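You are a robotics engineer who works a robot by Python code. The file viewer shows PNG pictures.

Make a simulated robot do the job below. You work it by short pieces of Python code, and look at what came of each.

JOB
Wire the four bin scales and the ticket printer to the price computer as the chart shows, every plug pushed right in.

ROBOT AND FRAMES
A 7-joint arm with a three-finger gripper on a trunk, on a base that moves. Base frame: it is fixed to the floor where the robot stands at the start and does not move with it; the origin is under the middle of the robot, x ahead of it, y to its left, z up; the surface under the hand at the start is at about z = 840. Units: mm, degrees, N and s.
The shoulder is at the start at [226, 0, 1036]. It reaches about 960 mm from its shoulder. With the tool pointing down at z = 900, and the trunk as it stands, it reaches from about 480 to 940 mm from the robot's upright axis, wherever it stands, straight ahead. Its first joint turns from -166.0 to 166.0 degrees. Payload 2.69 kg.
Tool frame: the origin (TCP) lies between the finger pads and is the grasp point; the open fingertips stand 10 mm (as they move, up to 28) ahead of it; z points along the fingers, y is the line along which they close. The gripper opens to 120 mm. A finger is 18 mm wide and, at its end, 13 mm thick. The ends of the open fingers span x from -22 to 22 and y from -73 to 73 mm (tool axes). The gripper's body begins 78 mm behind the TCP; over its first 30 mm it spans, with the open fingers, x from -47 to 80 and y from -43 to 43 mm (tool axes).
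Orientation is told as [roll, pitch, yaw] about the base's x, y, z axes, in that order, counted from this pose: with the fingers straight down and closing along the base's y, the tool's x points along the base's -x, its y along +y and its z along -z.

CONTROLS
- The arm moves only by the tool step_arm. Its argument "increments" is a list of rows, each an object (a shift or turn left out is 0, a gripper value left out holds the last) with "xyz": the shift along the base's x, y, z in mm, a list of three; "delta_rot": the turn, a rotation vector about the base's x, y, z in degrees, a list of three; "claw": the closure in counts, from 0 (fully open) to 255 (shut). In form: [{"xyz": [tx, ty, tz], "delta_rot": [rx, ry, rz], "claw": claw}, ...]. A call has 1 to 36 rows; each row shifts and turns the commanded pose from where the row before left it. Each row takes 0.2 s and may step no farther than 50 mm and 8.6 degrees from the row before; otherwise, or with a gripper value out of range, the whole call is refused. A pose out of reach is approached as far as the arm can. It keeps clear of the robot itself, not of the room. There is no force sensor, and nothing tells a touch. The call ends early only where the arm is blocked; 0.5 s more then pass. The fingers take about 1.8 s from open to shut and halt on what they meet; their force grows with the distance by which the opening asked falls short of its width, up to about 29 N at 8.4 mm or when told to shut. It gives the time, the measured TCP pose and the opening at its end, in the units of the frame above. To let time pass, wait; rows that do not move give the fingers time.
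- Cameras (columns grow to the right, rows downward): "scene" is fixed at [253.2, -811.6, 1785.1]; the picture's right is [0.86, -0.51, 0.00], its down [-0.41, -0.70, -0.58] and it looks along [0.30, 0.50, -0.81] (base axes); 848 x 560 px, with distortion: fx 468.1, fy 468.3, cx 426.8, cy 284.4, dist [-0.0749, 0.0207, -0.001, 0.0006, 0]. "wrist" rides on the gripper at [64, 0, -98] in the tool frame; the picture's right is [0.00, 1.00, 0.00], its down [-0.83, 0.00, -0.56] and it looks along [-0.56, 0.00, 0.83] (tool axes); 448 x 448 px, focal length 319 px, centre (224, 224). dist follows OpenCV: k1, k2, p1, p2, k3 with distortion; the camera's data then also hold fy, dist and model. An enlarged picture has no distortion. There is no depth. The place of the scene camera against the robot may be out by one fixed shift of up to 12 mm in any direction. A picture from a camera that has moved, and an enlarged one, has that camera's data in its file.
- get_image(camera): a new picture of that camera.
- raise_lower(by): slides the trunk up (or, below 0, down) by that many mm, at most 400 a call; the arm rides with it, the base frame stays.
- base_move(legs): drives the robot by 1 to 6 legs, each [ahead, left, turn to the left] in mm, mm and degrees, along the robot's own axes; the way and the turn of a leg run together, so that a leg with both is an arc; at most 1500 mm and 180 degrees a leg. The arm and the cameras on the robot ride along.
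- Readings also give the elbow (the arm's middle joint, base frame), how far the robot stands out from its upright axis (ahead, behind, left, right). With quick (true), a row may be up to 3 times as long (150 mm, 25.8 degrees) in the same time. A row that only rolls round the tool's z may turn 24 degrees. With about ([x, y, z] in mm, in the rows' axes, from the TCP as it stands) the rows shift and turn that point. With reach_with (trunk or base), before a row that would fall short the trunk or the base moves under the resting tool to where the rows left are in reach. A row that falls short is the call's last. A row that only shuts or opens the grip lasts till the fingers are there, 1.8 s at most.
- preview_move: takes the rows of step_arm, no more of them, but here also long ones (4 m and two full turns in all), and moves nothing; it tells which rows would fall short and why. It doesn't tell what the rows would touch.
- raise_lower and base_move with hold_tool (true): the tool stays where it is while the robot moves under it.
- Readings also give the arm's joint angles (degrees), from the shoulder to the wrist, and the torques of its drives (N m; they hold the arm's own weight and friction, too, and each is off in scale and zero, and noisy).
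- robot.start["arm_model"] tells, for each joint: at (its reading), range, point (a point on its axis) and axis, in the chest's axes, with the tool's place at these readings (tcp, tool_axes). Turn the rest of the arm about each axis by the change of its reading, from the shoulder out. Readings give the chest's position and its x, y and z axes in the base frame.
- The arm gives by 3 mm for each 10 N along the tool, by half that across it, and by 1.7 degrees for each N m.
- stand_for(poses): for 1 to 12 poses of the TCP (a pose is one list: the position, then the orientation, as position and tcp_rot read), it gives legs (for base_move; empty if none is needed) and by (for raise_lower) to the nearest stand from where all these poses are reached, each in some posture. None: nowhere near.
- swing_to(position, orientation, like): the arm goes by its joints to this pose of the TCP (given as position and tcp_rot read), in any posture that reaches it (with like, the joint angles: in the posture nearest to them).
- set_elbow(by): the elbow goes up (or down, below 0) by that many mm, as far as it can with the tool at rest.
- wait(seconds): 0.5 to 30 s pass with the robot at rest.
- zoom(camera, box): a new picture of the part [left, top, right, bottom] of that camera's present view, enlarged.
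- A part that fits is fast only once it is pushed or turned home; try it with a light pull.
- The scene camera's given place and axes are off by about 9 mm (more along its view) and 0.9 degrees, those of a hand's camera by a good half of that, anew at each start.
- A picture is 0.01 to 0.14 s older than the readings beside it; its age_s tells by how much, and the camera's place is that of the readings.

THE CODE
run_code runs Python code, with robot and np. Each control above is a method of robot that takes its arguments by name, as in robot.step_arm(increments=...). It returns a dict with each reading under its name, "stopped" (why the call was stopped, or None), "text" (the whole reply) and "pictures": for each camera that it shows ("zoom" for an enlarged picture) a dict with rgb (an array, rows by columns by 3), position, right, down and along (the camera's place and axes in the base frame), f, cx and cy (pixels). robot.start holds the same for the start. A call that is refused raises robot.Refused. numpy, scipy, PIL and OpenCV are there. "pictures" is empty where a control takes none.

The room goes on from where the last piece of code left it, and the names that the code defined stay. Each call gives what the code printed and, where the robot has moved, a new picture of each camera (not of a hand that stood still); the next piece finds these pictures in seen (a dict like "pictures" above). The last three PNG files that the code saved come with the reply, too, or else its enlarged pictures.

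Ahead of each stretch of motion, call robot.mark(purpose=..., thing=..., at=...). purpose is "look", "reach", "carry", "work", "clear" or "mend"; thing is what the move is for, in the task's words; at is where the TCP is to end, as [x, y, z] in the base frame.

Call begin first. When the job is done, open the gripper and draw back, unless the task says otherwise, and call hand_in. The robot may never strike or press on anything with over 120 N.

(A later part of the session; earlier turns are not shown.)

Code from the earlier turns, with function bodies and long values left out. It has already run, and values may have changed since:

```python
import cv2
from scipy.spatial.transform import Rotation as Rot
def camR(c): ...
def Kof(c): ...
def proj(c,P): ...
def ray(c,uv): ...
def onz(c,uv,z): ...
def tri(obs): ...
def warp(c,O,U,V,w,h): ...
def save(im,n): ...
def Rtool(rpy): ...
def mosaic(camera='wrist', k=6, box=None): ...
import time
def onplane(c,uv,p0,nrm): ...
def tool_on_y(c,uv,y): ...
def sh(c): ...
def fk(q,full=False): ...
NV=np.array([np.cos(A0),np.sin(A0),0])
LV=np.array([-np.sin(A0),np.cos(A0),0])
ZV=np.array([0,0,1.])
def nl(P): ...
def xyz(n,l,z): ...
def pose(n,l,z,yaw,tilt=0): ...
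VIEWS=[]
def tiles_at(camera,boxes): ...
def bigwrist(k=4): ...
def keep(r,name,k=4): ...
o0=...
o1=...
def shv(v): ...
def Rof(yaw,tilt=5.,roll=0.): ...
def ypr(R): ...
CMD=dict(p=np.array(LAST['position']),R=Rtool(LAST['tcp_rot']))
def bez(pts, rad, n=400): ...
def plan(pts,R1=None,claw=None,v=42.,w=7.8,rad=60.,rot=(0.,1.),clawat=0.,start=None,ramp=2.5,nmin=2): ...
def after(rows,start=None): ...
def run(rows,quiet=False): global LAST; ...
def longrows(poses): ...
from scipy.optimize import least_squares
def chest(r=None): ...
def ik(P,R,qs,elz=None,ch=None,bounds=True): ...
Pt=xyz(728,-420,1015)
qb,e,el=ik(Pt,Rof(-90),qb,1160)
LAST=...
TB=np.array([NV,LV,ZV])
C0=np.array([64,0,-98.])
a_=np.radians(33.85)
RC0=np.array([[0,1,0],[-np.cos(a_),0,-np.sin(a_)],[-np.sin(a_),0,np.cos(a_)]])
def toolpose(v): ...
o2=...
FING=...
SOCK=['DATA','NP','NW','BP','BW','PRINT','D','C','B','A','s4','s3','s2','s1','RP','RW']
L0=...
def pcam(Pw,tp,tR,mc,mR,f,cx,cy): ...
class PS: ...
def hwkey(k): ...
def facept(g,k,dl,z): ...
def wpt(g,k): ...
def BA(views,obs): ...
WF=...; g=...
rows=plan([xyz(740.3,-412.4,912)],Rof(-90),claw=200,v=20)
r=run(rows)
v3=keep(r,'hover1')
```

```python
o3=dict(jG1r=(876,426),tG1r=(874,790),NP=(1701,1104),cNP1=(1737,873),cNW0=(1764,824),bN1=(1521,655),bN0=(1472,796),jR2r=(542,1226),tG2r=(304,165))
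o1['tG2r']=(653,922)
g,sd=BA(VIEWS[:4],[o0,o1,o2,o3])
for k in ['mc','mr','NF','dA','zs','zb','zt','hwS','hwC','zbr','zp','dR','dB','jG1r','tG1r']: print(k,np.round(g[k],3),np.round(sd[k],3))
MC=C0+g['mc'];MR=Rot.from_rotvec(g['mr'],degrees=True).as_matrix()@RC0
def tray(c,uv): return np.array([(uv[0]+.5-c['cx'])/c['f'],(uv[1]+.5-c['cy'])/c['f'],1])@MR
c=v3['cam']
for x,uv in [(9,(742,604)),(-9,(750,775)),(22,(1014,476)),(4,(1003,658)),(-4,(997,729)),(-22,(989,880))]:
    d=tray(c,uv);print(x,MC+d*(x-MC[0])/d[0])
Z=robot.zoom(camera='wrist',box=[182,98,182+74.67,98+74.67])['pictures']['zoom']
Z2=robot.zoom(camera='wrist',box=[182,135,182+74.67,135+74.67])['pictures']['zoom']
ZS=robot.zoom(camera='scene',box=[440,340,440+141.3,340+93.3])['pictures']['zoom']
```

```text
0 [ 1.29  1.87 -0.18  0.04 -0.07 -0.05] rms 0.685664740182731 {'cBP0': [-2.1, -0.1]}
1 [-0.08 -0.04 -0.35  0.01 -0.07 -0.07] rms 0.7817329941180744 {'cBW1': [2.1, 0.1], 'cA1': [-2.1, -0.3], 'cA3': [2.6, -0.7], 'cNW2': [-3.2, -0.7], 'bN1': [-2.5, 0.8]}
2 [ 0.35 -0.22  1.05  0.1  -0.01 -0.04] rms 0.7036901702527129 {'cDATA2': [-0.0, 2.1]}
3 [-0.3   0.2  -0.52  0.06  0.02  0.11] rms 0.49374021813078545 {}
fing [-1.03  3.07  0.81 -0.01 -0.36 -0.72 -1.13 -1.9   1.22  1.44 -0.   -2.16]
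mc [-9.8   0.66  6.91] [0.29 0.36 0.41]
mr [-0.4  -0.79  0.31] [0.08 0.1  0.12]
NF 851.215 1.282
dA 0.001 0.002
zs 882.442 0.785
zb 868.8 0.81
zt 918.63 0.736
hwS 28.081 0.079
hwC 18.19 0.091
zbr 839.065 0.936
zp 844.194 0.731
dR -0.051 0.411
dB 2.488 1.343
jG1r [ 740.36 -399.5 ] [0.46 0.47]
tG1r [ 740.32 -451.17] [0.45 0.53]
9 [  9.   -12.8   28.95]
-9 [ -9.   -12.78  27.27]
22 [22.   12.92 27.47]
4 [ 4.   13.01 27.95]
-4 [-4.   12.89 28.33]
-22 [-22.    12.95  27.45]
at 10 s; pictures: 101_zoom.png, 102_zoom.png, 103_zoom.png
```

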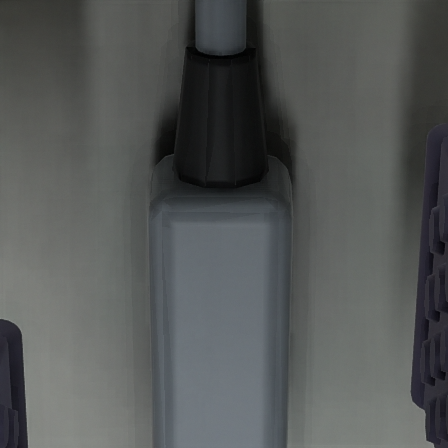

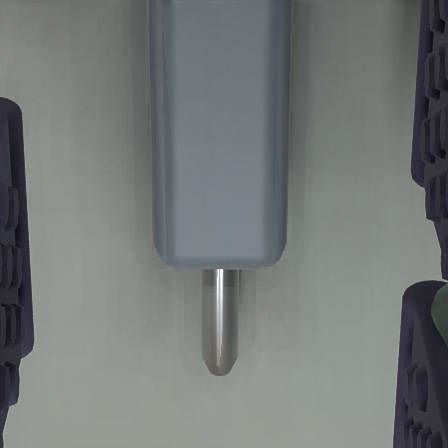

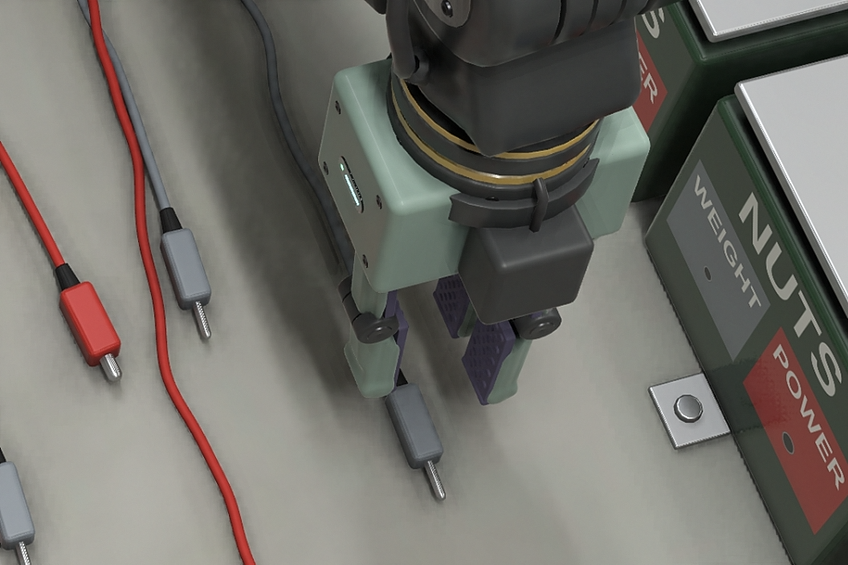

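```python
def vpose(i):
    tp,tR=toolpose(VIEWS[i]);d=g['v%d'%i];return tp+d[:3],Rot.from_rotvec(d[3:],degrees=True).as_matrix()@tR
def wz(pose,c,uv,z):
    tp,tR=pose;d=tR@tray(c,uv);o=tp+tR@MC;return o+d*(z-o[2])/d[2]
P3=vpose(3);zp=g['zp'];print(P3[0],nl(CMD['p']))
for nm,c,uv,z in [('rearL',Z,(149,215),zp+4),('rearR',Z,(291.5,215),zp+4),('frontL',Z2,(152.5,235),zp+4),('frontR',Z2,(287,235),zp+4),('frontTop',Z2,(195,268),zp+5.3),('rearBot',Z,(168,156),zp-5.3),('baseL',Z,(175,165),zp),('baseR',Z,(267,165),zp),('basetop',Z,(221,188),zp+3.75),('endL',Z,(187,47),zp),('endR',Z,(256,47),zp),('endtop',Z,(221,55),zp+2),('pinL',Z2,(202,340),zp),('pinR',Z2,(239,340),zp),('tip',Z2,(220,376),zp+.5)]:
    print(nm,wz(P3,c,uv,z))
```

```text
[ 740.18 -411.14  911.42] [ 740.3 -412.4  912. ]
rearL [ 734.47 -411.44  848.19]
rearR [ 746.07 -411.31  848.19]
frontL [ 734.38 -433.77  848.19]
frontR [ 746.3  -433.65  848.19]
frontTop [ 738.15 -436.33  849.49]
rearBot [ 735.79 -410.07  838.89]
baseL [ 736.52 -408.8   844.19]
baseR [ 744.08 -408.71  844.19]
basetop [ 740.32 -409.21  847.94]
endL [ 737.56 -399.22  844.19]
endR [ 743.02 -399.15  844.19]
endtop [ 740.26 -399.16  846.19]
pinL [ 738.7  -447.26  844.19]
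pinR [ 742.2  -447.22  844.19]
tip [ 740.42 -450.98  844.69]
at 10 s; pictures: none, as the robot has not moved
```

```python
d=np.array([740.3,-412.2,869.2])-P3[0]
rows=plan([CMD['p']+xyz(*d)],v=16)+[dict(xyz=[0,0,0]),dict(claw=255)]
r=run(rows)
v4=keep(r,'grip1');save(v4['cam']['rgb'][300:1400,400:1400],'v4.png')
ZS=robot.zoom(camera='scene',box=[440,350,440+141.3,350+93.3])['pictures']['zoom'];save(ZS['rgb'],'s.png')
```

```text
t 12.2 stop None | cmd [ 740.42 -413.46  869.78] [-90.   5.   0.] | read-cmd [0.99 0.69 0.12] [-0.1 -0.1  0.1] | open 12.0
   q [-1.3, 99.3, 90.0, 86.2, -99.7, -85.7, 5.2] tq [-0.88, 20.36, -11.57, -1.59, 0.03, 0.26, -0.15] chest z 1035.7
at 12 s; pictures: scene, wrist, v4.png, s.png
```

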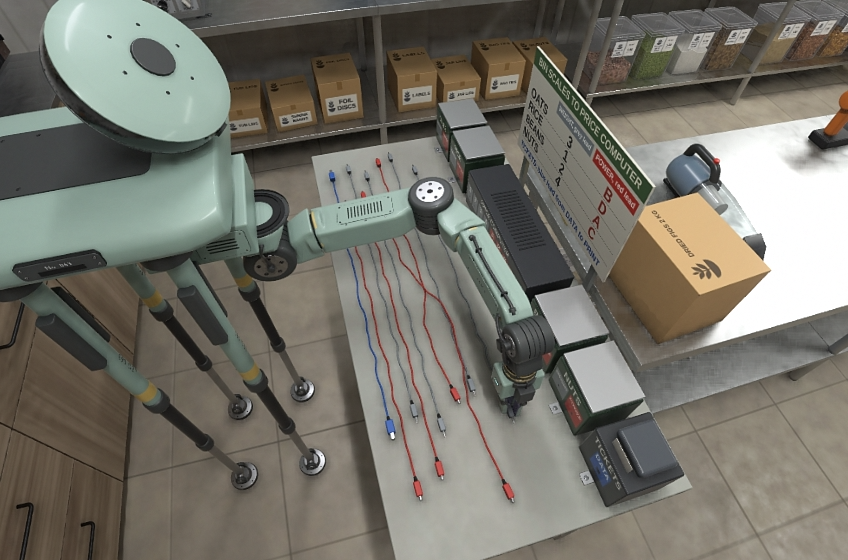

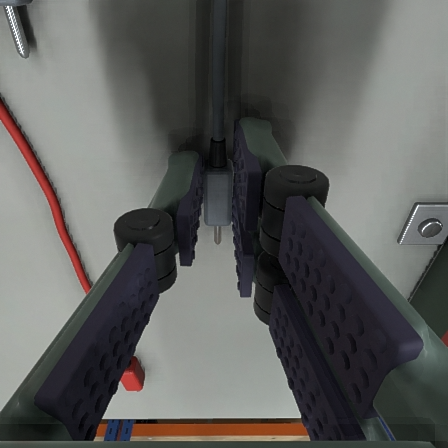

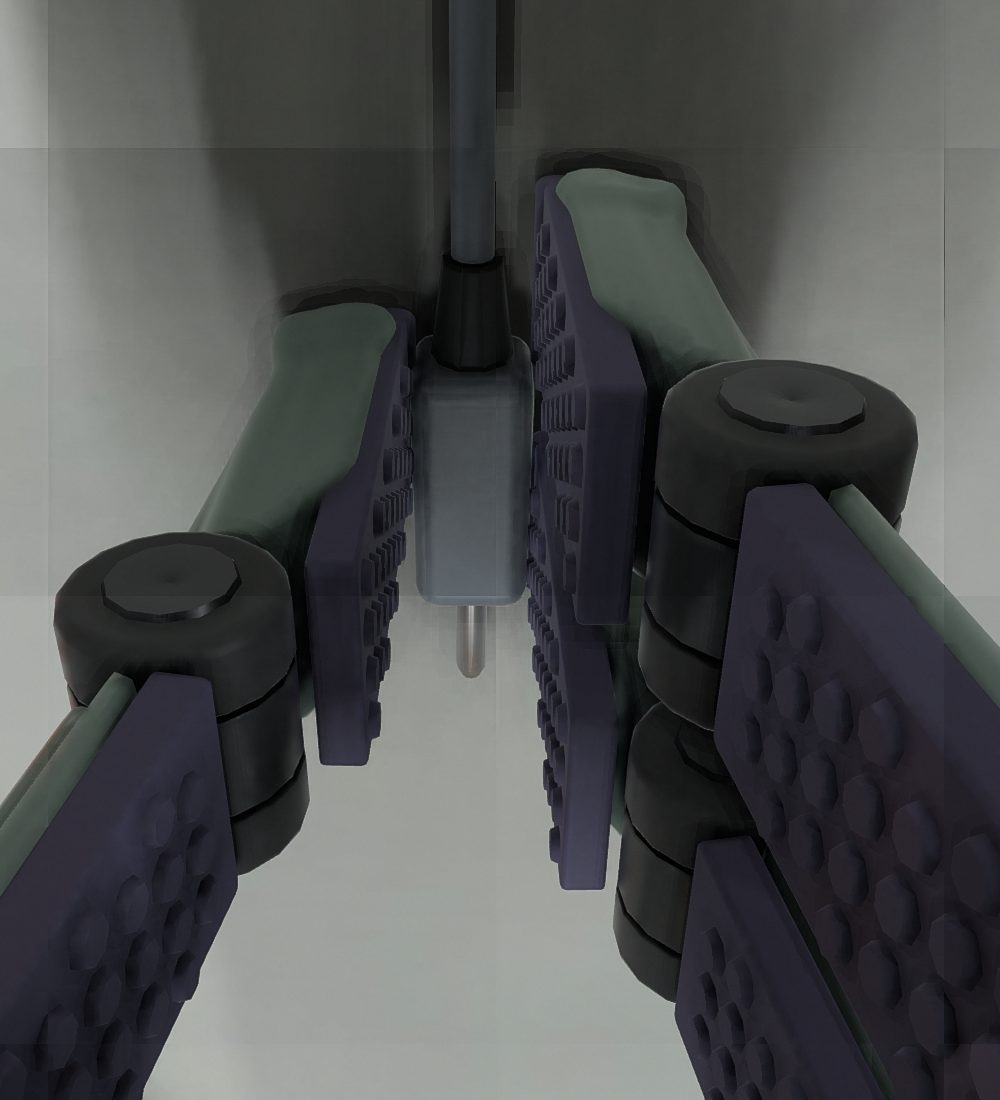

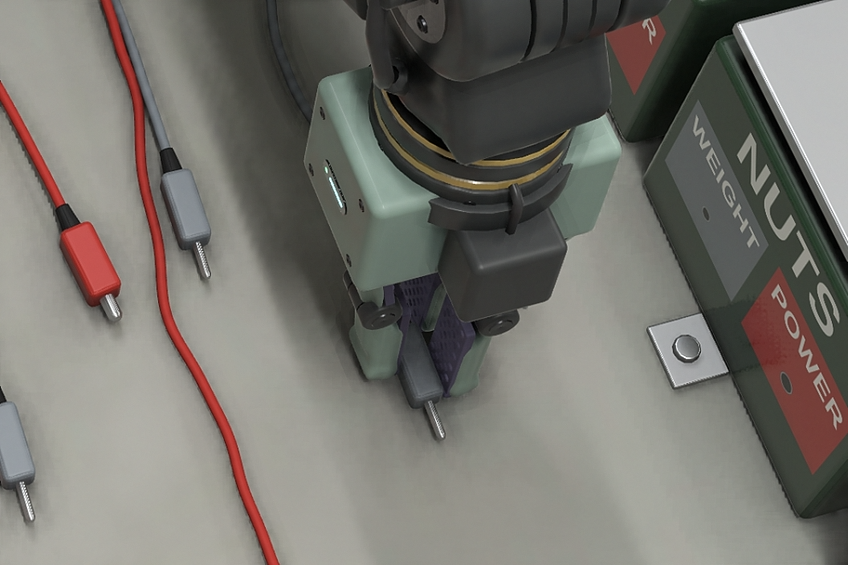

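```python
def zw(u,v,k=6):
    s=448/k;u=min(max(u-s/2,0),448-s);v=min(max(v-s/2,0),448-s)
    return robot.zoom(camera='wrist',box=[u,v,u+s,v+s])['pictures']['zoom']
G1grip=zw(218,192,4)
def mk(p,t,P): robot.mark(purpose=p,thing=t,at=[float(x) for x in P])
mk('carry','grey lead plug to socket 3 of the price computer',xyz(826,97.4,907.4))
rows=plan([xyz(742,-413,925),xyz(775,-330,970),xyz(772,60,970),xyz(782,97.4,910),xyz(800,97.4,907.4)],Rof(0),rot=(0.05,0.6))
pv=robot.preview_move(increments=rows)['text'];print(len(rows),pv)
if 'fall short' not in pv or 'no row' in pv:
    r=run(rows);v5=keep(r,'pre3');save(v5['cam']['rgb'][::2,::2].copy(),'v5.png')
```

```text
21 every row is in reach
t 16.9 stop None | cmd [800.   97.4 907.4] [-0.  5. -0.] | read-cmd [1.25 0.22 0.5 ] [0.  0.1 0. ] | open 12.1
   q [-67.5, 99.9, 81.2, 106.4, -98.8, -91.7, -40.0] tq [-1.1, 16.86, -11.77, -1.74, 0.18, 0.3, -0.15] chest z 1034.5
at 17 s; pictures: scene, wrist, v5.png
```

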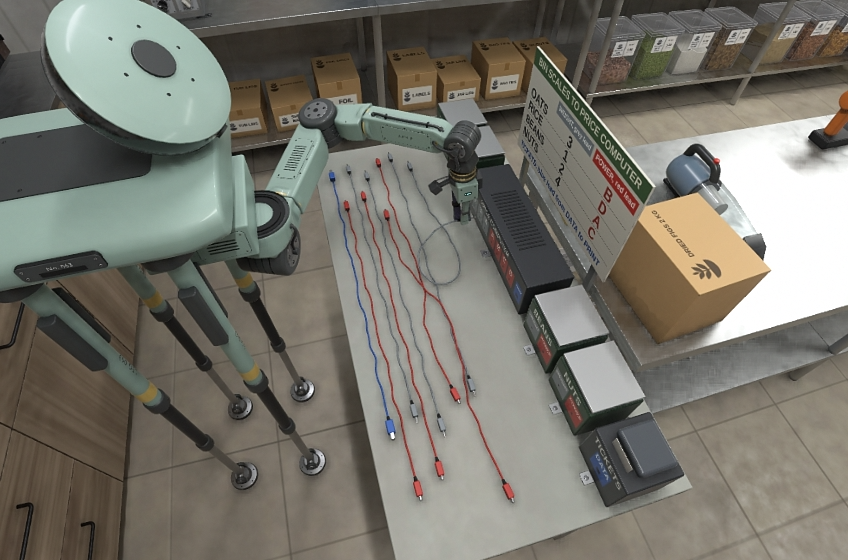

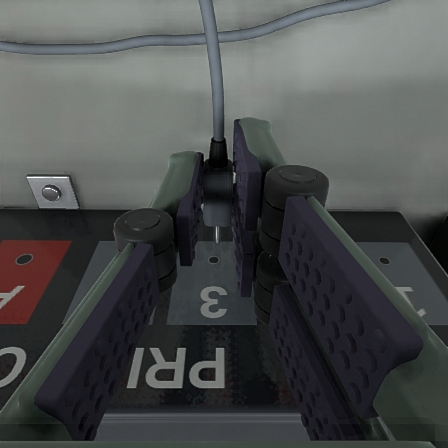

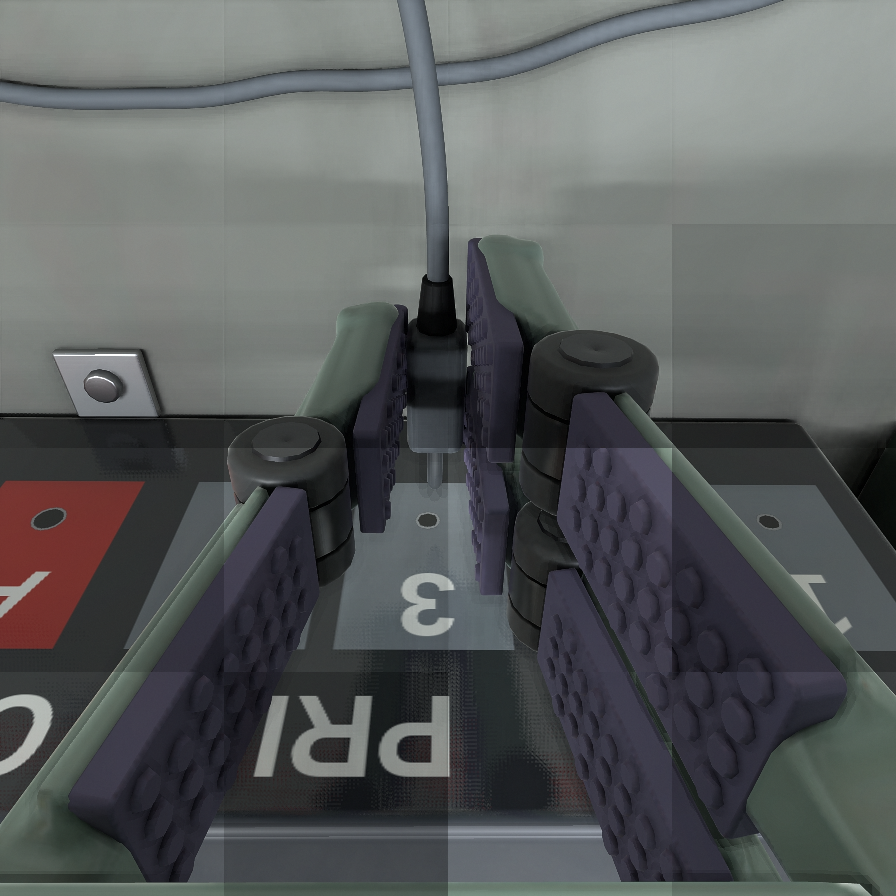

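```python
from scipy.ndimage import map_coordinates, gaussian_filter1d
from scipy.spatial import ConvexHull
def pc(Pw,pose,c): return pcam(Pw,pose[0],pose[1],MC,MR,c['f'],c['cx']-.5,c['cy']-.5)
def edges(c,uv,nr,S,sign=0,tw=2,sig=1.0,pri=None):
    # sub-pixel edge along the normals; sign>0: gets brighter along the normal
    im=c['rgb'];H,W=im.shape[:2];s=np.arange(-S-5,S+5.01,0.5);tg=np.c_[-nr[:,1],nr[:,0]]
    prof=np.zeros((len(uv),len(s),3))
    for t in range(-tw,tw+1):
        X=uv[:,None,:]+s[None,:,None]*nr[:,None,:]+t*tg[:,None,:]
        prof+=cv2.remap(im.astype(np.float32) if im.size<1e6 else c.setdefault('f32',im.astype(np.float32)),X[...,0].astype(np.float32),X[...,1].astype(np.float32),cv2.INTER_LINEAR,borderMode=cv2.BORDER_REPLICATE)
    prof/=2*tw+1;G=gaussian_filter1d(prof,sig*2,axis=1,order=1)*2
    m=np.linalg.norm(G,axis=2)/np.sqrt(3)
    if sign: m=m*(sign*G.sum(2)>0)
    X=uv[:,None,:]+s[None,:,None]*nr[:,None,:]
    seam=(np.abs((X+.5+224)%448-224)<3.5).any(2)|(X[...,0]<0)|(X[...,1]<0)|(X[...,0]>W-1)|(X[...,1]>H-1)
    m[seam]=0;w=m*np.exp(-.5*(s/(pri or S))**2);w[:,np.abs(s)>S]=0
    i=np.clip(w.argmax(1),8,len(s)-9);k=np.arange(len(uv));a,b,d=m[k,i-1],m[k,i],m[k,i+1]
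    off=s[i]+0.25*(a-d)/np.minimum(a-2*b+d,-1e-6)
    ok=(b>1.5)&(a>0)&(d>0)&(np.abs(off-s[i])<1)
    return off,b*ok,prof[k,i-8],prof[k,i+8]
FG=dict(NF=851.2,dA=0.,zs=882.4,zb=868.7,zt=918.7,hwS=28.,hwC=18.,rG=2.4,rR=3.4,rBl=6.5,rBz=5.)
for k in L0: FG['l'+k]=float(g['l'+k])
FG['lOP']=FG['lRP']+147.3;FG['lOW']=FG['lOP']+64
ALLS=SOCK+['OP','OW']
def kind(k): return 'B' if k in('DATA','PRINT') else 'R' if k in('NP','BP','RP','OP','A','B','C','D') else 'G'
def face_samples():
    S=[]  # socket, type, a, b
    for k in ALLS:
        for t in np.linspace(-.9,.9,16): S+=[(k,'b',t),(k,'t',t),(k,'l',t),(k,'r',t)]
        for t in np.arange(16)/16*2*np.pi+.2: S.append((k,'o',t))
    return S
FS=face_samples()
def face_pts(G,S):
    P=[];N=[]
    for k,ty,t in S:
        hw=G[hwkey(k)];zm=(G['zb']+G['zt'])/2+t*(G['zt']-G['zb'])/2
        if ty=='o':
            if kind(k)=='B':
                cs,sn=np.cos(t),np.sin(t);m=max(abs(cs),abs(sn));dl,z=G['rBl']*cs/m,G['zs']+G['rBz']*sn/m;n=(np.sign(cs),0) if abs(cs)>abs(sn) else (0,np.sign(sn))
            else: r_=G['r'+kind(k)];dl,z,n=r_*np.cos(t),G['zs']+r_*np.sin(t),(np.cos(t),np.sin(t))
        else: dl,z,n={'b':(t*hw,G['zb'],(0,-1)),'t':(t*hw,G['zt'],(0,1)),'l':(hw,zm,(1,0)),'r':(-hw,zm,(-1,0))}[ty]
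        l=G['l'+k]+dl;P.append((G['NF']+l*G['dA'],l,z));N.append((0,n[0],n[1]))
    return np.array(P),np.array(N,float)
def iscol(c,kd):
    r,g_,b=c.T;s=c.sum(1)+1
    return np.where(kd=='R',r>1.8*g_,np.where(kd=='B',b>1.7*r,(g_>r*1.02)&(b>g_*1.0)&(b<g_*1.2)&(s>120)))
def face_meas(c,pose,G,S):
    P,N=face_pts(G,FS);dep=((P-pose[0])@pose[1]-MC)@MR[2];uv=pc(P,pose,c);H,W=c['rgb'].shape[:2]
    vis=np.where((dep>30)&(uv[:,0]>8)&(uv[:,1]>8)&(uv[:,0]<W-8)&(uv[:,1]<H-8))[0];P,N,uv=P[vis],N[vis],uv[vis];Sx=[FS[i] for i in vis]
    T=np.cross([1,0,0.],N);tg=pc(P+.1*T,pose,c)-uv;nr=np.c_[-tg[:,1],tg[:,0]];nr/=np.linalg.norm(nr,axis=1)[:,None];nr*=np.sign(((pc(P+.1*N,pose,c)-uv)*nr).sum(1))[:,None]
    ring=np.array([s[1]=='o' for s in Sx]);kd=np.array([kind(s[0]) for s in Sx])
    off,st_,ci,co=edges(c,uv,nr,S)
    if ring.any():
        o2_=edges(c,uv[ring],nr[ring],S,sign=1,tw=1)
        off[ring],st_[ring],ci[ring],co[ring]=o2_
    ok=(st_>3)&np.where(ring,(ci.max(1)<0.75*co.max(1))&(np.ptp(ci,axis=1)<14)&(st_>6),iscol(ci,kd)&(co.max(1)<ci.max(1)*.85)&(co[:,2]<co[:,1]*1.22))
    return [s for s,o in zip(Sx,ok) if o],(uv+off[:,None]*nr)[ok],nr[ok]
def dpose(pose,d): return pose[0]+d[:3],Rot.from_rotvec(d[3:],degrees=True).as_matrix()@pose[1]
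def fit_face(v,pose0=None,G=None,Ss=(22,8,3),show=True):
    G=G or FG;c=v['cam'];base=toolpose(v);pose=pose0 or base
    for S in Ss:
        Sx,uv,nr=face_meas(c,pose,G,S);P,_=face_pts(G,Sx)
        def f(d):
            p=dpose(pose,d);e=((pc(P,p,c)-uv)*nr).sum(1);sc=max(.5,S/8)
            return np.r_[np.sign(e)*np.sqrt(np.log1p((e/sc)**2))*1.0,(p[0]-base[0])/6,Rot.from_matrix(p[1]@base[1].T).as_rotvec(degrees=True)/.25]
        s=least_squares(f,np.zeros(6));pose=dpose(pose,s.x)
    e=((pc(P,pose,c)-uv)*nr).sum(1);inl=np.abs(e)<1.5
    v['face']=([s_ for s_,o in zip(Sx,inl) if o],uv[inl],nr[inl]);v['pose']=pose
    if show: print('face: n',inl.sum(),'/',len(e),'rms %.2f'%e[inl].std(),'pose',pose[0],ypr(TB.T@pose[1]),'vs reading',pose[0]-base[0],ypr(TB.T@pose[1])-ypr(TB.T@base[1]))
    return pose
for i in (0,1,2,5): fit_face(VIEWS[i],vpose(i) if i<4 else None,Ss=(22,8,3) if i==5 else (4,3))
im=v5['cam']['rgb'].copy()
for u in v5['face'][1]: cv2.circle(im,(int(round(u[0])),int(round(u[1]))),3,(0,255,0),-1)
save(cv2.resize(im[800:1400],None,fx=.6,fy=.6,interpolation=cv2.INTER_AREA),'ov.png')
```

```text
face: n 1033 / 1045 rms 0.47 pose [ 427.77 -175.91 1140.62] [14.75  0.5  -0.3 ] vs reading [-1.21  2.28 -4.6 ] [-0.02  0.66 -0.17]
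face: n 827 / 831 rms 0.42 pose [ 460.89 -290.38 1141.57] [ 0.17  0.46 -0.09] vs reading [-1.57 -0.06 -3.59] [-0.03  0.53 -0.  ]
face: n 164 / 175 rms 0.42 pose [ 728.49 -418.95 1013.55] [-90.01   5.13   0.16] vs reading [1.15 0.01 0.37] [-0.08  0.05  0.02]
face: n 147 / 169 rms 0.49 pose [802.16  98.68 907.42] [-0.    5.16 -0.11] vs reading [ 1.49  0.76 -1.14] [-0.11  0.18 -0.04]
at 17 s; pictures: ov.png
```

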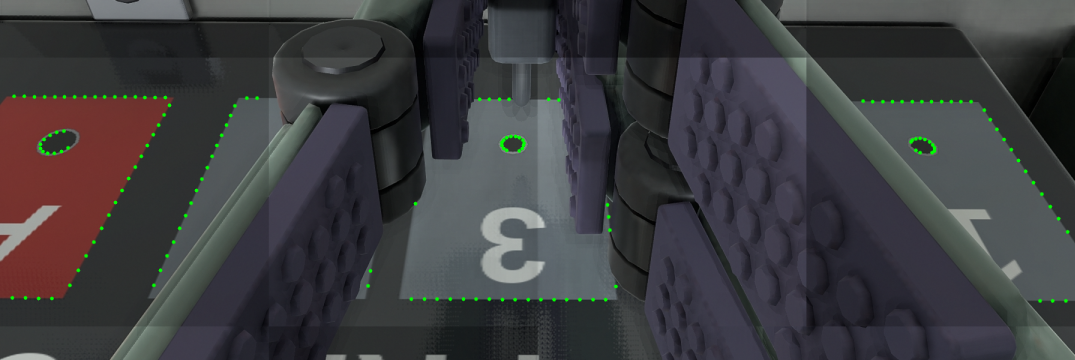

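```python
FG['dn']=0.
_fp=face_pts
def face_pts(G,S):
    P,N=_fp(G,S);P[:,0]-=G['dn']*np.array([s[1]=='o' for s in S]);return P,N
PTOBS={0:o0,1:o1,2:o2,3:o3}
def BA2(idx,free_mount=True):
    global MC,MR
    ps=PS();ps.add('mc',MC-C0);ps.add('mr',Rot.from_matrix(MR@RC0.T).as_rotvec(degrees=True))
    for k,v in FG.items(): ps.add(k,v)
    for k in g:
        if k[0] in 'jtb' or k in('zbr','zp','dR','dB'): ps.add(k,g[k])
    TP={i:toolpose(VIEWS[i]) for i in idx}
    for i in idx:
        p=VIEWS[i].get('pose',TP[i]);ps.add('v%d'%i,np.r_[p[0]-TP[i][0],Rot.from_matrix(p[1]@TP[i][1].T).as_rotvec(degrees=True)])
    sub={}
    for i in idx:
        if 'face' in VIEWS[i]:
            Sx,uv,nr=VIEWS[i]['face'];k=np.arange(0,len(Sx),max(1,len(Sx)//300));sub[i]=([Sx[j] for j in k],uv[k],nr[k])
    def res(x,show=False):
        G=ps.get(x);mc=C0+G['mc'];mR=Rot.from_rotvec(G['mr'],degrees=True).as_matrix()@RC0
        e=[G['mc']/8,G['mr']/.6,[(G['dR']-1)/2,(G['dB']-1)/2,G['dn']/1,(G['lOW']-G['lOP']-64)/.1,(G['lOP']-FG['lOP'])/10,(G['ls1']-G['ls4']-126)/.15,(G['lA']-G['lD']-126)/.15,(G['zt']-G['zb']-50)/.2]]
        for i in idx:
            v=VIEWS[i];c=v['cam'];d=G['v%d'%i];tp,tR=dpose(TP[i],d)
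            e+=[d[:3]/(np.array([3,3,.7]) if i==0 else .7),d[3:]/(np.array([.1,.1,.5]) if i==0 else .1)]
            if i in PTOBS:
                o={k:u for k,u in PTOBS[i].items() if k[0] in 'jtb' or i not in sub}
                e.append((pcam(np.array([wpt(G,k) for k in o]),tp,tR,mc,mR,c['f'],c['cx']-.5,c['cy']-.5)-np.array(list(o.values()))).ravel()/1.2)
            if i in sub:
                Sx,uv,nr=sub[i];r=((pcam(face_pts(G,Sx)[0],tp,tR,mc,mR,c['f'],c['cx']-.5,c['cy']-.5)-uv)*nr).sum(1);e.append(r/.8)
                if show: print(i,d,'rms %.2f'%r.std())
        r=pcam(np.array([a for a,b in FING],float),np.zeros(3),np.eye(3),mc,mR,1275.1,895.5,895.5)-np.array([b for a,b in FING])
        e.append(r.ravel()/5);return np.concatenate(e)
    s=least_squares(res,np.array(ps.x,float),max_nfev=15);res(s.x,True);G=ps.get(s.x)
    for k in FG: FG[k]=float(G[k])
    for k in g:
        if k in G: g[k]=G[k]
    MC=C0+G['mc'];MR=Rot.from_rotvec(G['mr'],degrees=True).as_matrix()@RC0
    for i in idx: VIEWS[i]['pose']=dpose(TP[i],G['v%d'%i])
    print(G['mc'],G['mr'],'zp %.2f zbr %.2f'%(G['zp'],G['zbr']),G['jG1r'],G['tG1r']);print({k:round(v,3 if k=='dA' else 2) for k,v in FG.items()})
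t0=time.time();BA2([0,1,2,3,5]);print(time.time()-t0)
for i in (0,1,2,5): fit_face(VIEWS[i],VIEWS[i]['pose'],Ss=(3,),show=False)
BA2([0,1,2,3,5])
```

```text
0 [ 0.7   1.1  -0.48  0.07 -0.05  0.06] rms 0.19
1 [-0.1  -0.13 -0.17  0.01  0.01 -0.03] rms 0.18
2 [ 0.45 -0.2   1.32  0.03  0.03 -0.01] rms 0.14
5 [ 0.06  0.29 -0.34  0.01  0.06 -0.08] rms 0.26
[-9.69  0.74  7.02] [-0.33 -0.75  0.35] zp 844.61 zbr 839.68 [ 740.15 -399.78] [ 740.14 -451.43]
{'NF': 850.06, 'dA': -0.001, 'zs': 883.01, 'zb': 868.92, 'zt': 919.2, 'hwS': 28.1, 'hwC': 18.06, 'rG': 2.24, 'rR': 3.18, 'rBl': 6.37, 'rBz': 4.41, 'lDATA': -593.98, 'lNP': -474.97, 'lNW': -410.97, 'lBP': -328.01, 'lBW': -263.99, 'lPRINT': -171.99, 'lD': -121.87, 'lC': -79.99, 'lB': -37.97, 'lA': 4.05, 'ls4': 54.2, 'ls3': 96.1, 'ls2': 138.17, 'ls1': 180.17, 'lRP': 272.05, 'lRW': 336.14, 'lOP': 419.08, 'lOW': 483.08, 'dn': 0.29}
5.662070274353027
0 [ 0.73  1.13 -0.44  0.07 -0.05  0.06] rms 0.20
1 [-0.12 -0.12 -0.19  0.02  0.   -0.03] rms 0.19
2 [ 0.48 -0.2   1.3   0.02  0.04 -0.01] rms 0.16
5 [ 0.05  0.28 -0.32  0.01  0.06 -0.08] rms 0.28
[-9.69  0.77  7.02] [-0.33 -0.74  0.35] zp 844.60 zbr 839.67 [ 740.15 -399.78] [ 740.13 -451.43]
{'NF': 850.04, 'dA': -0.001, 'zs': 882.99, 'zb': 868.93, 'zt': 919.22, 'hwS': 28.08, 'hwC': 18.06, 'rG': 2.23, 'rR': 3.2, 'rBl': 6.36, 'rBz': 4.4, 'lDATA': -593.95, 'lNP': -474.95, 'lNW': -410.97, 'lBP': -327.99, 'lBW': -263.99, 'lPRINT': -171.99, 'lD': -121.87, 'lC': -80.0, 'lB': -37.98, 'lA': 4.04, 'ls4': 54.18, 'ls3': 96.09, 'ls2': 138.16, 'ls1': 180.15, 'lRP': 272.08, 'lRW': 336.14, 'lOP': 419.01, 'lOW': 483.01, 'dn': 0.28}
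at 17 s; pictures: none, as the robot has not moved
```

```python
PD={'G':dict(L=28.,W=12.,H=12.,r=2.,pl=14.,pw=1.75,ph=1.75,cl=2.,cr=.9,rl=10.,r0=3.8,r1=2.7),
    'R':dict(L=28.,W=15.,H=14.,r=2.,pl=10.,pw=2.75,ph=2.75,cl=2.,cr=1.6,rl=10.,r0=4.0,r1=2.8),
    'B':dict(L=30.,W=19.,H=14.,r=2.,pl=12.,pw=6.,ph=4.,cl=2.,cr=4.,rl=10.,r0=4.0,r1=2.9)}
_sp=np.array([[np.cos(a)*np.cos(b),np.sin(a)*np.cos(b),np.sin(b)] for a in np.linspace(0,np.pi/2,7) for b in np.linspace(0,np.pi/2,7)])
_th=np.arange(36)/36*2*np.pi
def plug_verts(kd,D):
    B=np.concatenate([np.array([-D['L']/2,0,0])+s*(np.array([D['L'],D['W'],D['H']])/2-D['r']+_sp*D['r']) for s in np.array(np.meshgrid([1,-1],[1,-1],[1,-1])).T.reshape(-1,3)])
    def ring(x,a,b,sq=False):
        cs,sn=np.cos(_th),np.sin(_th)
        if sq: cs,sn=np.array([1,1,-1,-1.]),np.array([1,-1,1,-1.])
        return np.c_[np.full(len(cs),x),a*cs,b*sn]
    sq=kd=='B';dd=D['pw']-D['cr']
    Pn=np.concatenate([ring(0,D['pw'],D['ph'],sq),ring(D['pl']-D['cl'],D['pw'],D['ph'],sq),ring(D['pl'],D['cr'],D['ph']-dd,sq)])
    Rl=np.concatenate([ring(-D['L'],D['r0'],D['r0']),ring(-D['L']-D['rl'],D['r1'],D['r1'])])
    return np.concatenate([B,Pn,Rl]),np.r_[np.zeros(len(B)),np.ones(len(Pn)),np.full(len(Rl),2)].astype(int)
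def plug_samples(kd,D,pp,pose,c,step=5):
    # pp: plug pose (origin at the body's nose, x along the pin) in the same frame as pose
    V,comp=plug_verts(kd,D);uv=pc(V@pp[1].T+pp[0],pose,c);dep=((V@pp[1].T+pp[0]-pose[0])@pose[1]-MC)@MR[2]
    H={};out=[]
    for k in range(3):
        id_=np.where(comp==k)[0];H[k]=id_[ConvexHull(uv[id_]).vertices]
    def inside(k,u): return cv2.pointPolygonTest(uv[H[k]].astype(np.float32),(float(u[0]),float(u[1])),True)
    camx=((pose[0]+pose[1]@MC-pp[0])@pp[1])[0];sc=c['f']/dep.mean()
    for k in range(3):
        h=H[k];acc=0
        for a,b in zip(h,np.roll(h,-1)):
            L=np.linalg.norm(uv[b]-uv[a])
            if L<1e-6: continue
            nr=np.array([uv[b][1]-uv[a][1],uv[a][0]-uv[b][0]])/L
            st=step*(2 if (k==0 and L>12*sc) else 1)
            while acc<L:
                t=acc/L;acc+=st;u=uv[a]*(1-t)+uv[b]*t;t3=t/dep[b]/((1-t)/dep[a]+t/dep[b]);X=V[a]*(1-t3)+V[b]*t3
                if k==1 and inside(0,u)>-3: continue
                if k==0 and inside(2,u)>-4: continue
                if k==2 and camx>-D['L'] and inside(0,u)>-3: continue
                if k==2 and X[0]<-D['L']-D['rl']+1.0: continue
                out.append((a,b,t3,k,*u,*nr))
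            acc-=L
    return np.array(out)
def plug_meas(kd,D,pp,pose,c,S):
    A=plug_samples(kd,D,pp,pose,c);uv,nr=A[:,4:6],A[:,6:8];off,st_,ci,co=edges(c,uv,nr,S,pri=S*.6,sig=.9)
    rel=A[:,3]==2
    if rel.any():
        o=edges(c,uv[rel],nr[rel],S,sign=1,pri=S*.6,sig=.9);off[rel],st_[rel]=o[0],o[1]
    ok=st_>1.8;return A[ok],(uv+off[:,None]*nr)[ok],nr[ok],st_[ok]
def plug_res(kd,D,pp,pose,c,M):
    V,_=plug_verts(kd,D);A,uv,nr,_s=M;X=V[A[:,0].astype(int)]*(1-A[:,2:3])+V[A[:,1].astype(int)]*A[:,2:3]
    return ((pc(X@pp[1].T+pp[0],pose,c)-uv)*nr).sum(1)
def rob(e,sc): return np.sign(e)*np.sqrt(np.log1p((e/sc)**2))
def Rp(yaw,pitch=0,roll=0): return Rot.from_euler('xyz',[roll,-pitch,yaw],degrees=True).as_matrix()
def pang(R): e=Rot.from_matrix(R).as_euler('xyz',degrees=True);return np.array([e[2],-e[1],e[0]])
def fit_plug(kd,pp0,pose,c,sig=(20,20,.7,20,.15,.15),Ss=(14,7,4,3),show=True):
    # sig: prior spread of x,y,z (plug axes), yaw, pitch, roll about pp0
    D=PD[kd];d=np.zeros(6);sig=np.array(sig,float)
    mkp=lambda d:(pp0[0]+pp0[1]@d[:3],pp0[1]@Rp(*d[3:]))
    for S in Ss:
        M=plug_meas(kd,D,mkp(d),pose,c,S)
        d=least_squares(lambda x:np.r_[rob(plug_res(kd,D,mkp(x),pose,c,M),max(.7,S/5))*.6,x/sig],d).x
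    e=plug_res(kd,D,mkp(d),pose,c,M);inl=np.abs(e)<1.5
    if show: print('plug: n',inl.sum(),'/',len(e),'rms %.2f'%e[inl].std(),'d',d,'->',mkp(d)[0],pang(mkp(d)[1]))
    return mkp(d),M
def overlay(kd,pp,pose,c,M=None,size=400,gain=1.6,ctr=None,out=440):
    A=plug_samples(kd,PD[kd],pp,pose,c);m=(A[:,4:6].min(0)+A[:,4:6].max(0))/2 if ctr is None else np.array(ctr);k=out/size
    T=np.array([[k,0,out/2-k*m[0]],[0,k,out/2-k*m[1]]]);im=cv2.warpAffine(c['rgb'],T,(out,out),flags=cv2.INTER_CUBIC)
    im=(255*(im/255.)**(1/gain)).astype(np.uint8)
    for u in A[:,4:6]:
        q=T@np.r_[u,1];cv2.circle(im,(int(q[0]*8),int(q[1]*8)),6,(0,255,0),-1,cv2.LINE_AA,3)
    return im
ims=[];VIEWS[4]['pose']=toolpose(VIEWS[4]);PM={}
for i in (2,3,4):
    v=VIEWS[i];pp,M=fit_plug('G',(np.array([740.15,-437.5,844.5]),Rp(-90)),v['pose'],v['cam'],Ss=(10,5,3));v['pp']=pp;PM[i]=M;ims.append(overlay('G',pp,v['pose'],v['cam'],size=460))
save(np.hstack(ims),'ov.png')
```

```text
plug: n 98 / 106 rms 0.57 d [-0.09 -0.01 -0.56  0.04 -0.02  0.02] -> [ 740.14 -437.41  843.94] [-89.96  -0.02   0.02]
plug: n 114 / 130 rms 0.51 d [ 0.85 -0.08 -2.03  0.19  0.02 -0.02] -> [ 740.07 -438.35  842.47] [-89.81   0.02  -0.02]
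plug: n 127 / 158 rms 0.68 d [ 1.14  0.12 -1.71 -0.01 -0.02 -0.06] -> [ 740.27 -438.64  842.79] [-90.01  -0.02  -0.06]
at 17 s; pictures: ov.png
```

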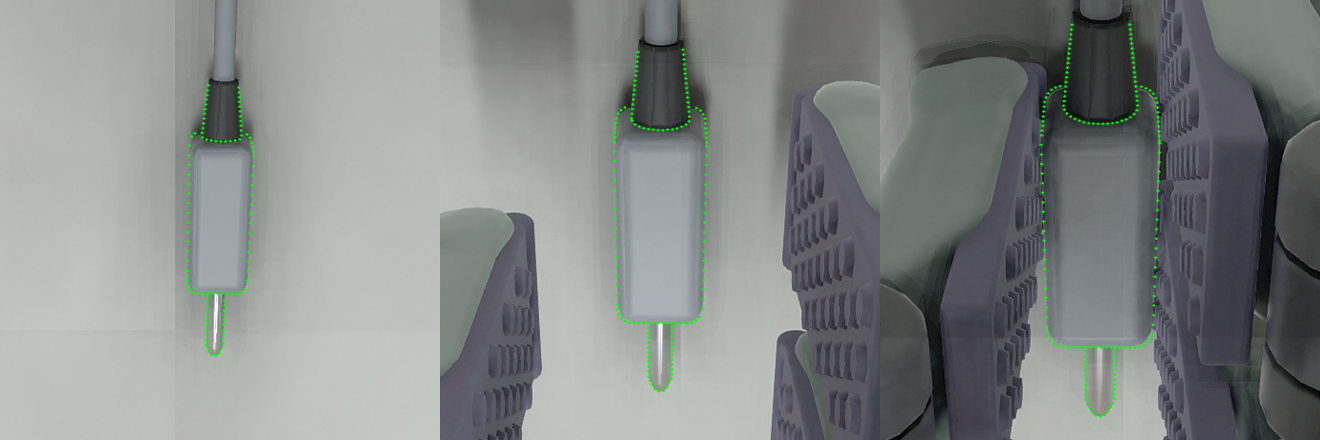

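```python
for k,v in (('G',2.2),('R',2.3),('B',2.5)): PD[k]['rc']=v
_pv=plug_verts;_psamp=plug_samples
_ja=np.radians(np.linspace(-50,50,7))
def plug_verts(kd,D):
    V,comp=_pv(kd,D);J=np.c_[np.full(7,-D['L']-D['rl']),D['rc']*np.sin(_ja),D['rc']*np.cos(_ja)]
    return np.r_[V,J],np.r_[comp,np.full(7,3)]
def plug_samples(kd,D,pp,pose,c,step=5):
    A=_psamp(kd,D,pp,pose,c,step);cam=(pose[0]+pose[1]@MC-pp[0])@pp[1]
    if cam[0]<-D['L']-D['rl']-10 and abs(cam[1])<.5*cam[2]:
        V,comp=plug_verts(kd,D);id_=np.where(comp==3)[0];uv=pc(V[id_]@pp[1].T+pp[0],pose,c);u0=pc(np.array([-D['L']-D['rl'],0,0])@pp[1].T+pp[0],pose,c)[0]
        tg=np.gradient(uv,axis=0);nr=np.c_[-tg[:,1],tg[:,0]];nr/=np.linalg.norm(nr,axis=1)[:,None];nr*=np.sign(((u0-uv)*nr).sum(1))[:,None]
        A=np.r_[A,np.c_[id_,id_,np.zeros(7),np.full(7,2),uv,nr]]
    return A
def init_plug(kd,pose,c,j,t,z):
    D=PD[kd];J,T=wz(pose,c,j,z),wz(pose,c,t,z);d=(T-J)/np.linalg.norm(T-J);mid=(J+T)/2
    return mid+d*((D['L']+D['rl']+D['pl'])/2-D['pl']),Rp(np.degrees(np.arctan2(d[1],d[0])))
ZT=838.2
def fit_dims(kd,plugs,free,fixZT=None,rounds=(6,4,3,2.5)):
    # plugs: {name:(pp,[view idx])}
    D=PD[kd];ps=PS();ps.add('ZT',ZT)
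    for k in free: ps.add(k,D[k])
    for n,(pp,idx) in plugs.items(): ps.add(n,[pp[0][0],pp[0][1],pang(pp[1])[0]])
    x0=np.array(ps.x,float);x=x0.copy()
    def un(x):
        G=ps.get(x);D2=dict(D,**{k:G[k] for k in free})
        if kd!='B': D2['ph']=D2['pw']
        return G,D2,{n:(np.array([G[n][0],G[n][1],G['ZT']+D2['H']/2]),Rp(G[n][2])) for n in plugs}
    for S in rounds:
        G,D2,PP=un(x);Ms={(n,i):plug_meas(kd,D2,PP[n],VIEWS[i]['pose'],VIEWS[i]['cam'],S) for n,(pp,idx) in plugs.items() for i in idx}
        def f(x):
            G,D2,PP=un(x);return np.concatenate([rob(plug_res(kd,D2,PP[n],VIEWS[i]['pose'],VIEWS[i]['cam'],M),max(.6,S/5)) for (n,i),M in Ms.items()]+[(x-x0)/1.5,[(G['ZT']-ZT)/(fixZT or 5)]])
        x=least_squares(f,x,max_nfev=12).x
    G,D2,PP=un(x);print('ZT %.2f'%G['ZT'],{k:round(float(v),2) for k,v in D2.items()})
    print({(n,i):round(float(np.median(np.abs(plug_res(kd,D2,PP[n],VIEWS[i]['pose'],VIEWS[i]['cam'],M)))),2) for (n,i),M in Ms.items()})
    return D2,PP,G['ZT']
def ip(kd,i,j,t): return init_plug(kd,VIEWS[i]['pose'],VIEWS[i]['cam'],j,t,ZT+PD[kd]['H']/2)
Dg,PPg,zt_=fit_dims('G',dict(G1r=(ip('G',2,(947,187),(937,474)),[1,2,3]),G3r=(ip('G',2,(86,108),(187,414)),[1,2]),G4r=(ip('G',1,(704,572),(539,569)),[0,1]),G2r=(ip('G',1,(792,927),(653,922)),[1])),['L','W','H','r','pl','pw','cl','cr','rl','r0','r1','rc'])
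PD['G']=Dg;print(PPg['G1r'][0])
save(np.hstack([overlay('G',PPg[n],VIEWS[i]['pose'],VIEWS[i]['cam'],size=s) for n,i,s in (('G1r',3,400),('G3r',2,340),('G4r',1,190))]),'ov.png')
```

```text
ZT 838.09 {'L': 27.85, 'W': 11.88, 'H': 12.37, 'r': 2.57, 'pl': 13.67, 'pw': 1.71, 'ph': 1.71, 'cl': 1.63, 'cr': 0.98, 'rl': 9.96, 'r0': 3.87, 'r1': 2.77, 'rc': 1.8}
{('G1r', 1): 0.21, ('G1r', 2): 0.19, ('G1r', 3): 0.29, ('G3r', 1): 0.2, ('G3r', 2): 0.12, ('G4r', 0): 0.17, ('G4r', 1): 0.19, ('G2r', 1): 0.18}
[ 740.1  -437.43  844.28]
at 17 s; pictures: ov.png
```

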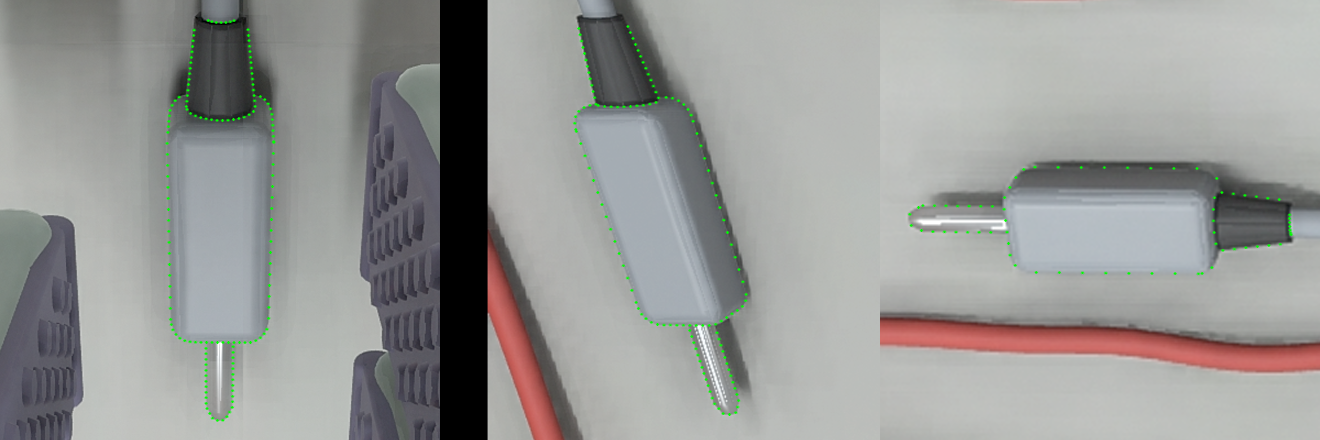

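```python
ZT=838.05
def rel(pose,pp): return pose[1].T@(pp[0]-pose[0]),pose[1].T@pp[1]
def absp(pose,h): return pose[0]+pose[1]@h[0],pose[1]@h[1]
zG=ZT+PD['G']['H']/2
for i in (3,4):
    v=VIEWS[i];pp,M=fit_plug('G',(np.array([740.1,-437.4,zG]),Rp(-90)),v['pose'],v['cam'],sig=(20,20,5,20,.1,.1),Ss=(8,5,3,2.5));v['pp']=pp
    print('  plug-TCP',pp[0]-v['pose'][0])
HG=rel(v4['pose'],v4['pp'])
p5=absp(v5['pose'],HG);print(p5[0],pang(p5[1]))
pa,M=fit_plug('G',p5,v5['pose'],v5['cam'],sig=(2,2,2,2,.1,.1),Ss=(5,3,2.5))
pb,M=fit_plug('G',p5,v5['pose'],v5['cam'],sig=(2,2,2,2,2,1),Ss=(5,3,2.5))
save(np.hstack([overlay('G',v4['pp'],v4['pose'],v4['cam'],size=460),overlay('G',p5,v5['pose'],v5['cam'],size=460,gain=2)]),'ov.png')
print('socket',facept(FG,'s3',0,FG['zs']))
```

```text
plug: n 136 / 139 rms 0.54 d [ 0.17 -0.02 -0.28  0.17  0.02 -0.01] -> [ 740.08 -437.57  843.95] [-89.83   0.02  -0.01]
  plug-TCP [  0.04 -26.21 -67.64]
plug: n 147 / 171 rms 0.78 d [ 0.44  0.16 -0.35 -0.   -0.01 -0.01] -> [ 740.26 -437.84  843.88] [-90.    -0.01  -0.01]
  plug-TCP [ -0.05 -24.47 -25.72]
[825.2   98.08 882.55] [ 0.    0.03 -0.17]
plug: n 168 / 175 rms 0.62 d [-0.16 -0.18  0.32 -0.56 -0.03 -0.01] -> [825.04  97.9  882.87] [-0.56 -0.   -0.18]
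plug: n 157 / 171 rms 0.55 d [-0.48 -0.19  0.64 -0.57 -0.55 -0.35] -> [824.72  97.89 883.19] [-0.57 -0.52 -0.52]
socket [849.94  96.09 882.99]
at 17 s; pictures: ov.png
```

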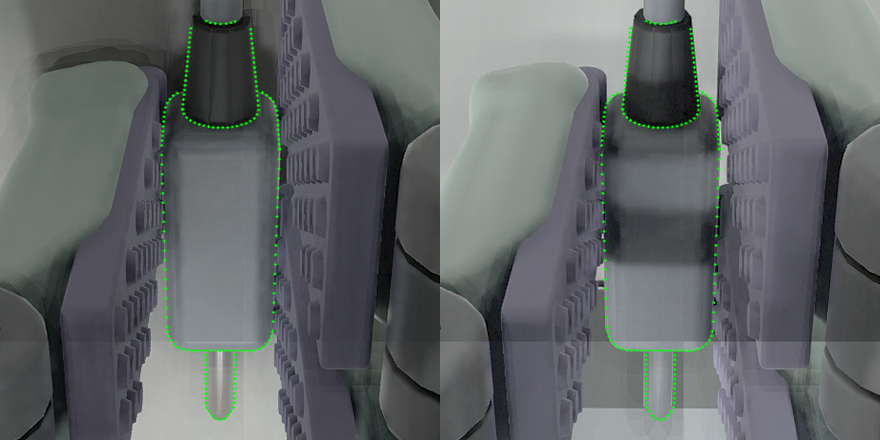

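```python
def target(v,pp,sock,gap,pitch_fix=True):
    # commanded pose that sets the plug's nose 'gap' before the face, on the socket's axis
    S=facept(FG,sock,0,FG['zs']);a=pang(pp[1]);Rg=Rp(0,0,0)
    dR=Rg@pp[1].T
    tp=S-np.array([gap,0,0])-dR@(pp[0]-v['pose'][0])
    return CMD['p']+TB.T@(tp-v['pose'][0]),TB.T@dR@TB@CMD['R']
def look_in(name,kd,sock,H,psig=(2,2,.4,2,.3,.2),k=4):
    v=keep(LAST,name,k);fit_face(v);pp,M=fit_plug(kd,absp(v['pose'],H),v['pose'],v['cam'],sig=psig,Ss=(6,4,2.5));v['pp']=pp
    S=facept(FG,sock,0,FG['zs']);tip=pp[0]+pp[1][:,0]*PD[kd]['pl']
    print('  nose-socket',pp[0]-S,'tip-socket',tip-S);return v
def crop(v,kd,size=520,out=520,gain=1.8,ov=False,ctr=(872,880)):
    c=v['cam'];f=c['f']/1275.1
    if ov: return overlay(kd,v['pp'],v['pose'],c,size=size*f,gain=gain,ctr=np.array(ctr)*f,out=out)
    k=out/size/f;T=np.array([[k,0,out/2-k*ctr[0]*f],[0,k,out/2-k*ctr[1]*f]]);im=cv2.warpAffine(c['rgb'],T,(out,out),flags=cv2.INTER_CUBIC)
    return (255*(im/255.)**(1/gain)).astype(np.uint8)
pp5=(np.array([825.1,97.9,882.8]),pa[1]);H1=rel(v5['pose'],pp5)
P,R=target(v5,pp5,'s3',16.0)
r=run(plan([P],R,v=5))
v6=look_in('near3','G','s3',H1);save(crop(v6,'G'),'c.png')
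```

```text
t 18.0 stop None | cmd [808.84  95.27 907.59] [0.55 5.01 0.18] | read-cmd [ 1.84 -1.28  1.71] [-0.15 -0.11 -0.18] | open 12.4
   q [-66.1, 99.8, 81.5, 104.8, -98.5, -91.9, -40.3] tq [-1.32, 16.61, -11.72, -1.44, 0.14, 0.28, -0.16] chest z 1034.5
face: n 152 / 162 rms 0.30 pose [809.31  95.5  908.13] [ 0.53  4.91 -0.03] vs reading [-0.7   0.58 -0.74] [-0.06 -0.    0.01]
plug: n 160 / 175 rms 0.63 d [-0.09 -0.06  0.11 -0.11 -0.03 -0.06] -> [833.6   95.37 882.79] [-0.16 -0.05 -0.22]
  nose-socket [-16.34  -0.72  -0.2 ] tip-socket [-2.67 -0.76 -0.21]
at 18 s; pictures: scene, wrist, c.png
```

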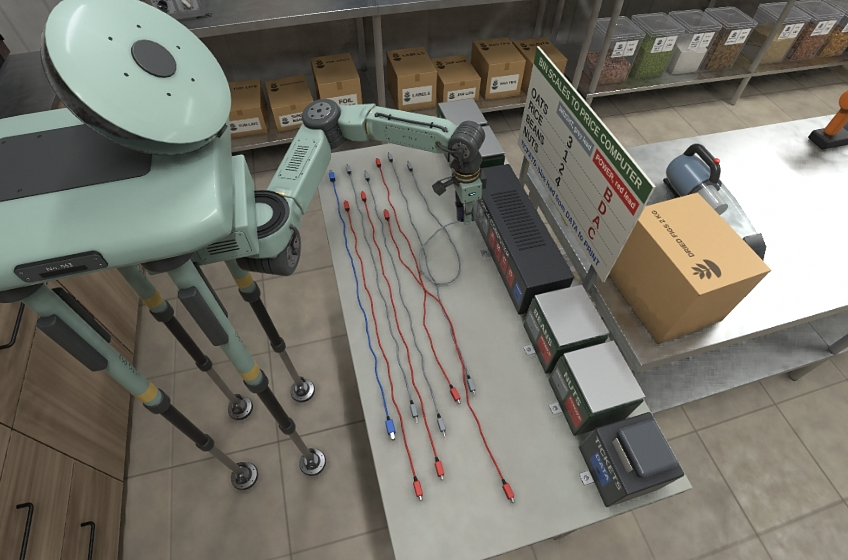

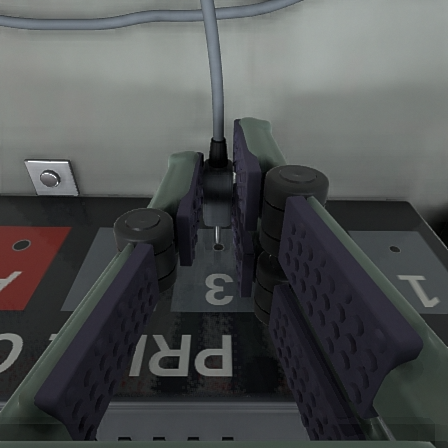

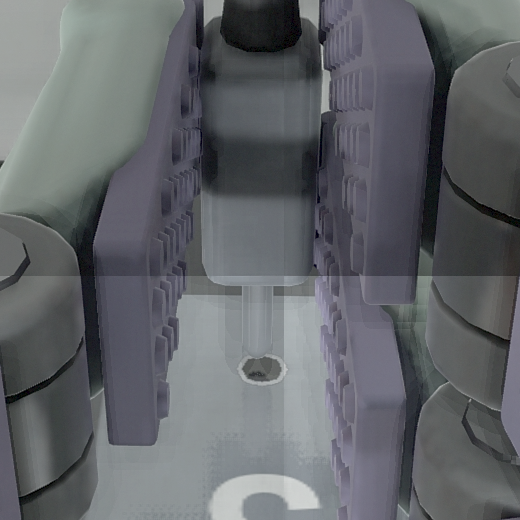

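```python
mk('work','grey lead plug into socket 3',xyz(826,96,908))
P1,R=target(v6,v6['pp'],'s3',15.0);P2,_=target(v6,v6['pp'],'s3',10.0)
rows=plan([P1],R,v=3,nmin=1);rows+=plan([P2],R,v=3,start=after(rows))
r=run(rows)
v7=look_in('in3','G','s3',rel(v6['pose'],v6['pp']));save(crop(v7,'G'),'c.png')
```

```text
t 19.1 stop None | cmd [815.16  95.83 907.77] [0.69 5.06 0.4 ] | read-cmd [-0.56 -0.6   0.73] [-0.19 -0.06  0.2 ] | open 12.4
   q [-65.2, 100.0, 81.7, 103.9, -98.0, -92.0, -40.2] tq [-0.2, 17.25, -11.7, -1.3, 0.11, 0.82, -0.11] chest z 1034.6
face: n 147 / 149 rms 0.34 pose [814.22  95.78 908.58] [0.6  5.07 0.52] vs reading [0.48 0.83 0.08] [-0.03  0.11 -0.05]
plug: n 151 / 168 rms 0.61 d [-0.12  0.06  0.13  0.12 -0.14 -0.02] -> [838.47  96.   883.44] [ 0.08 -0.04  0.31]
  nose-socket [-11.48  -0.09   0.45] tip-socket [ 2.19 -0.07  0.44]
at 19 s; pictures: scene, wrist, c.png
```

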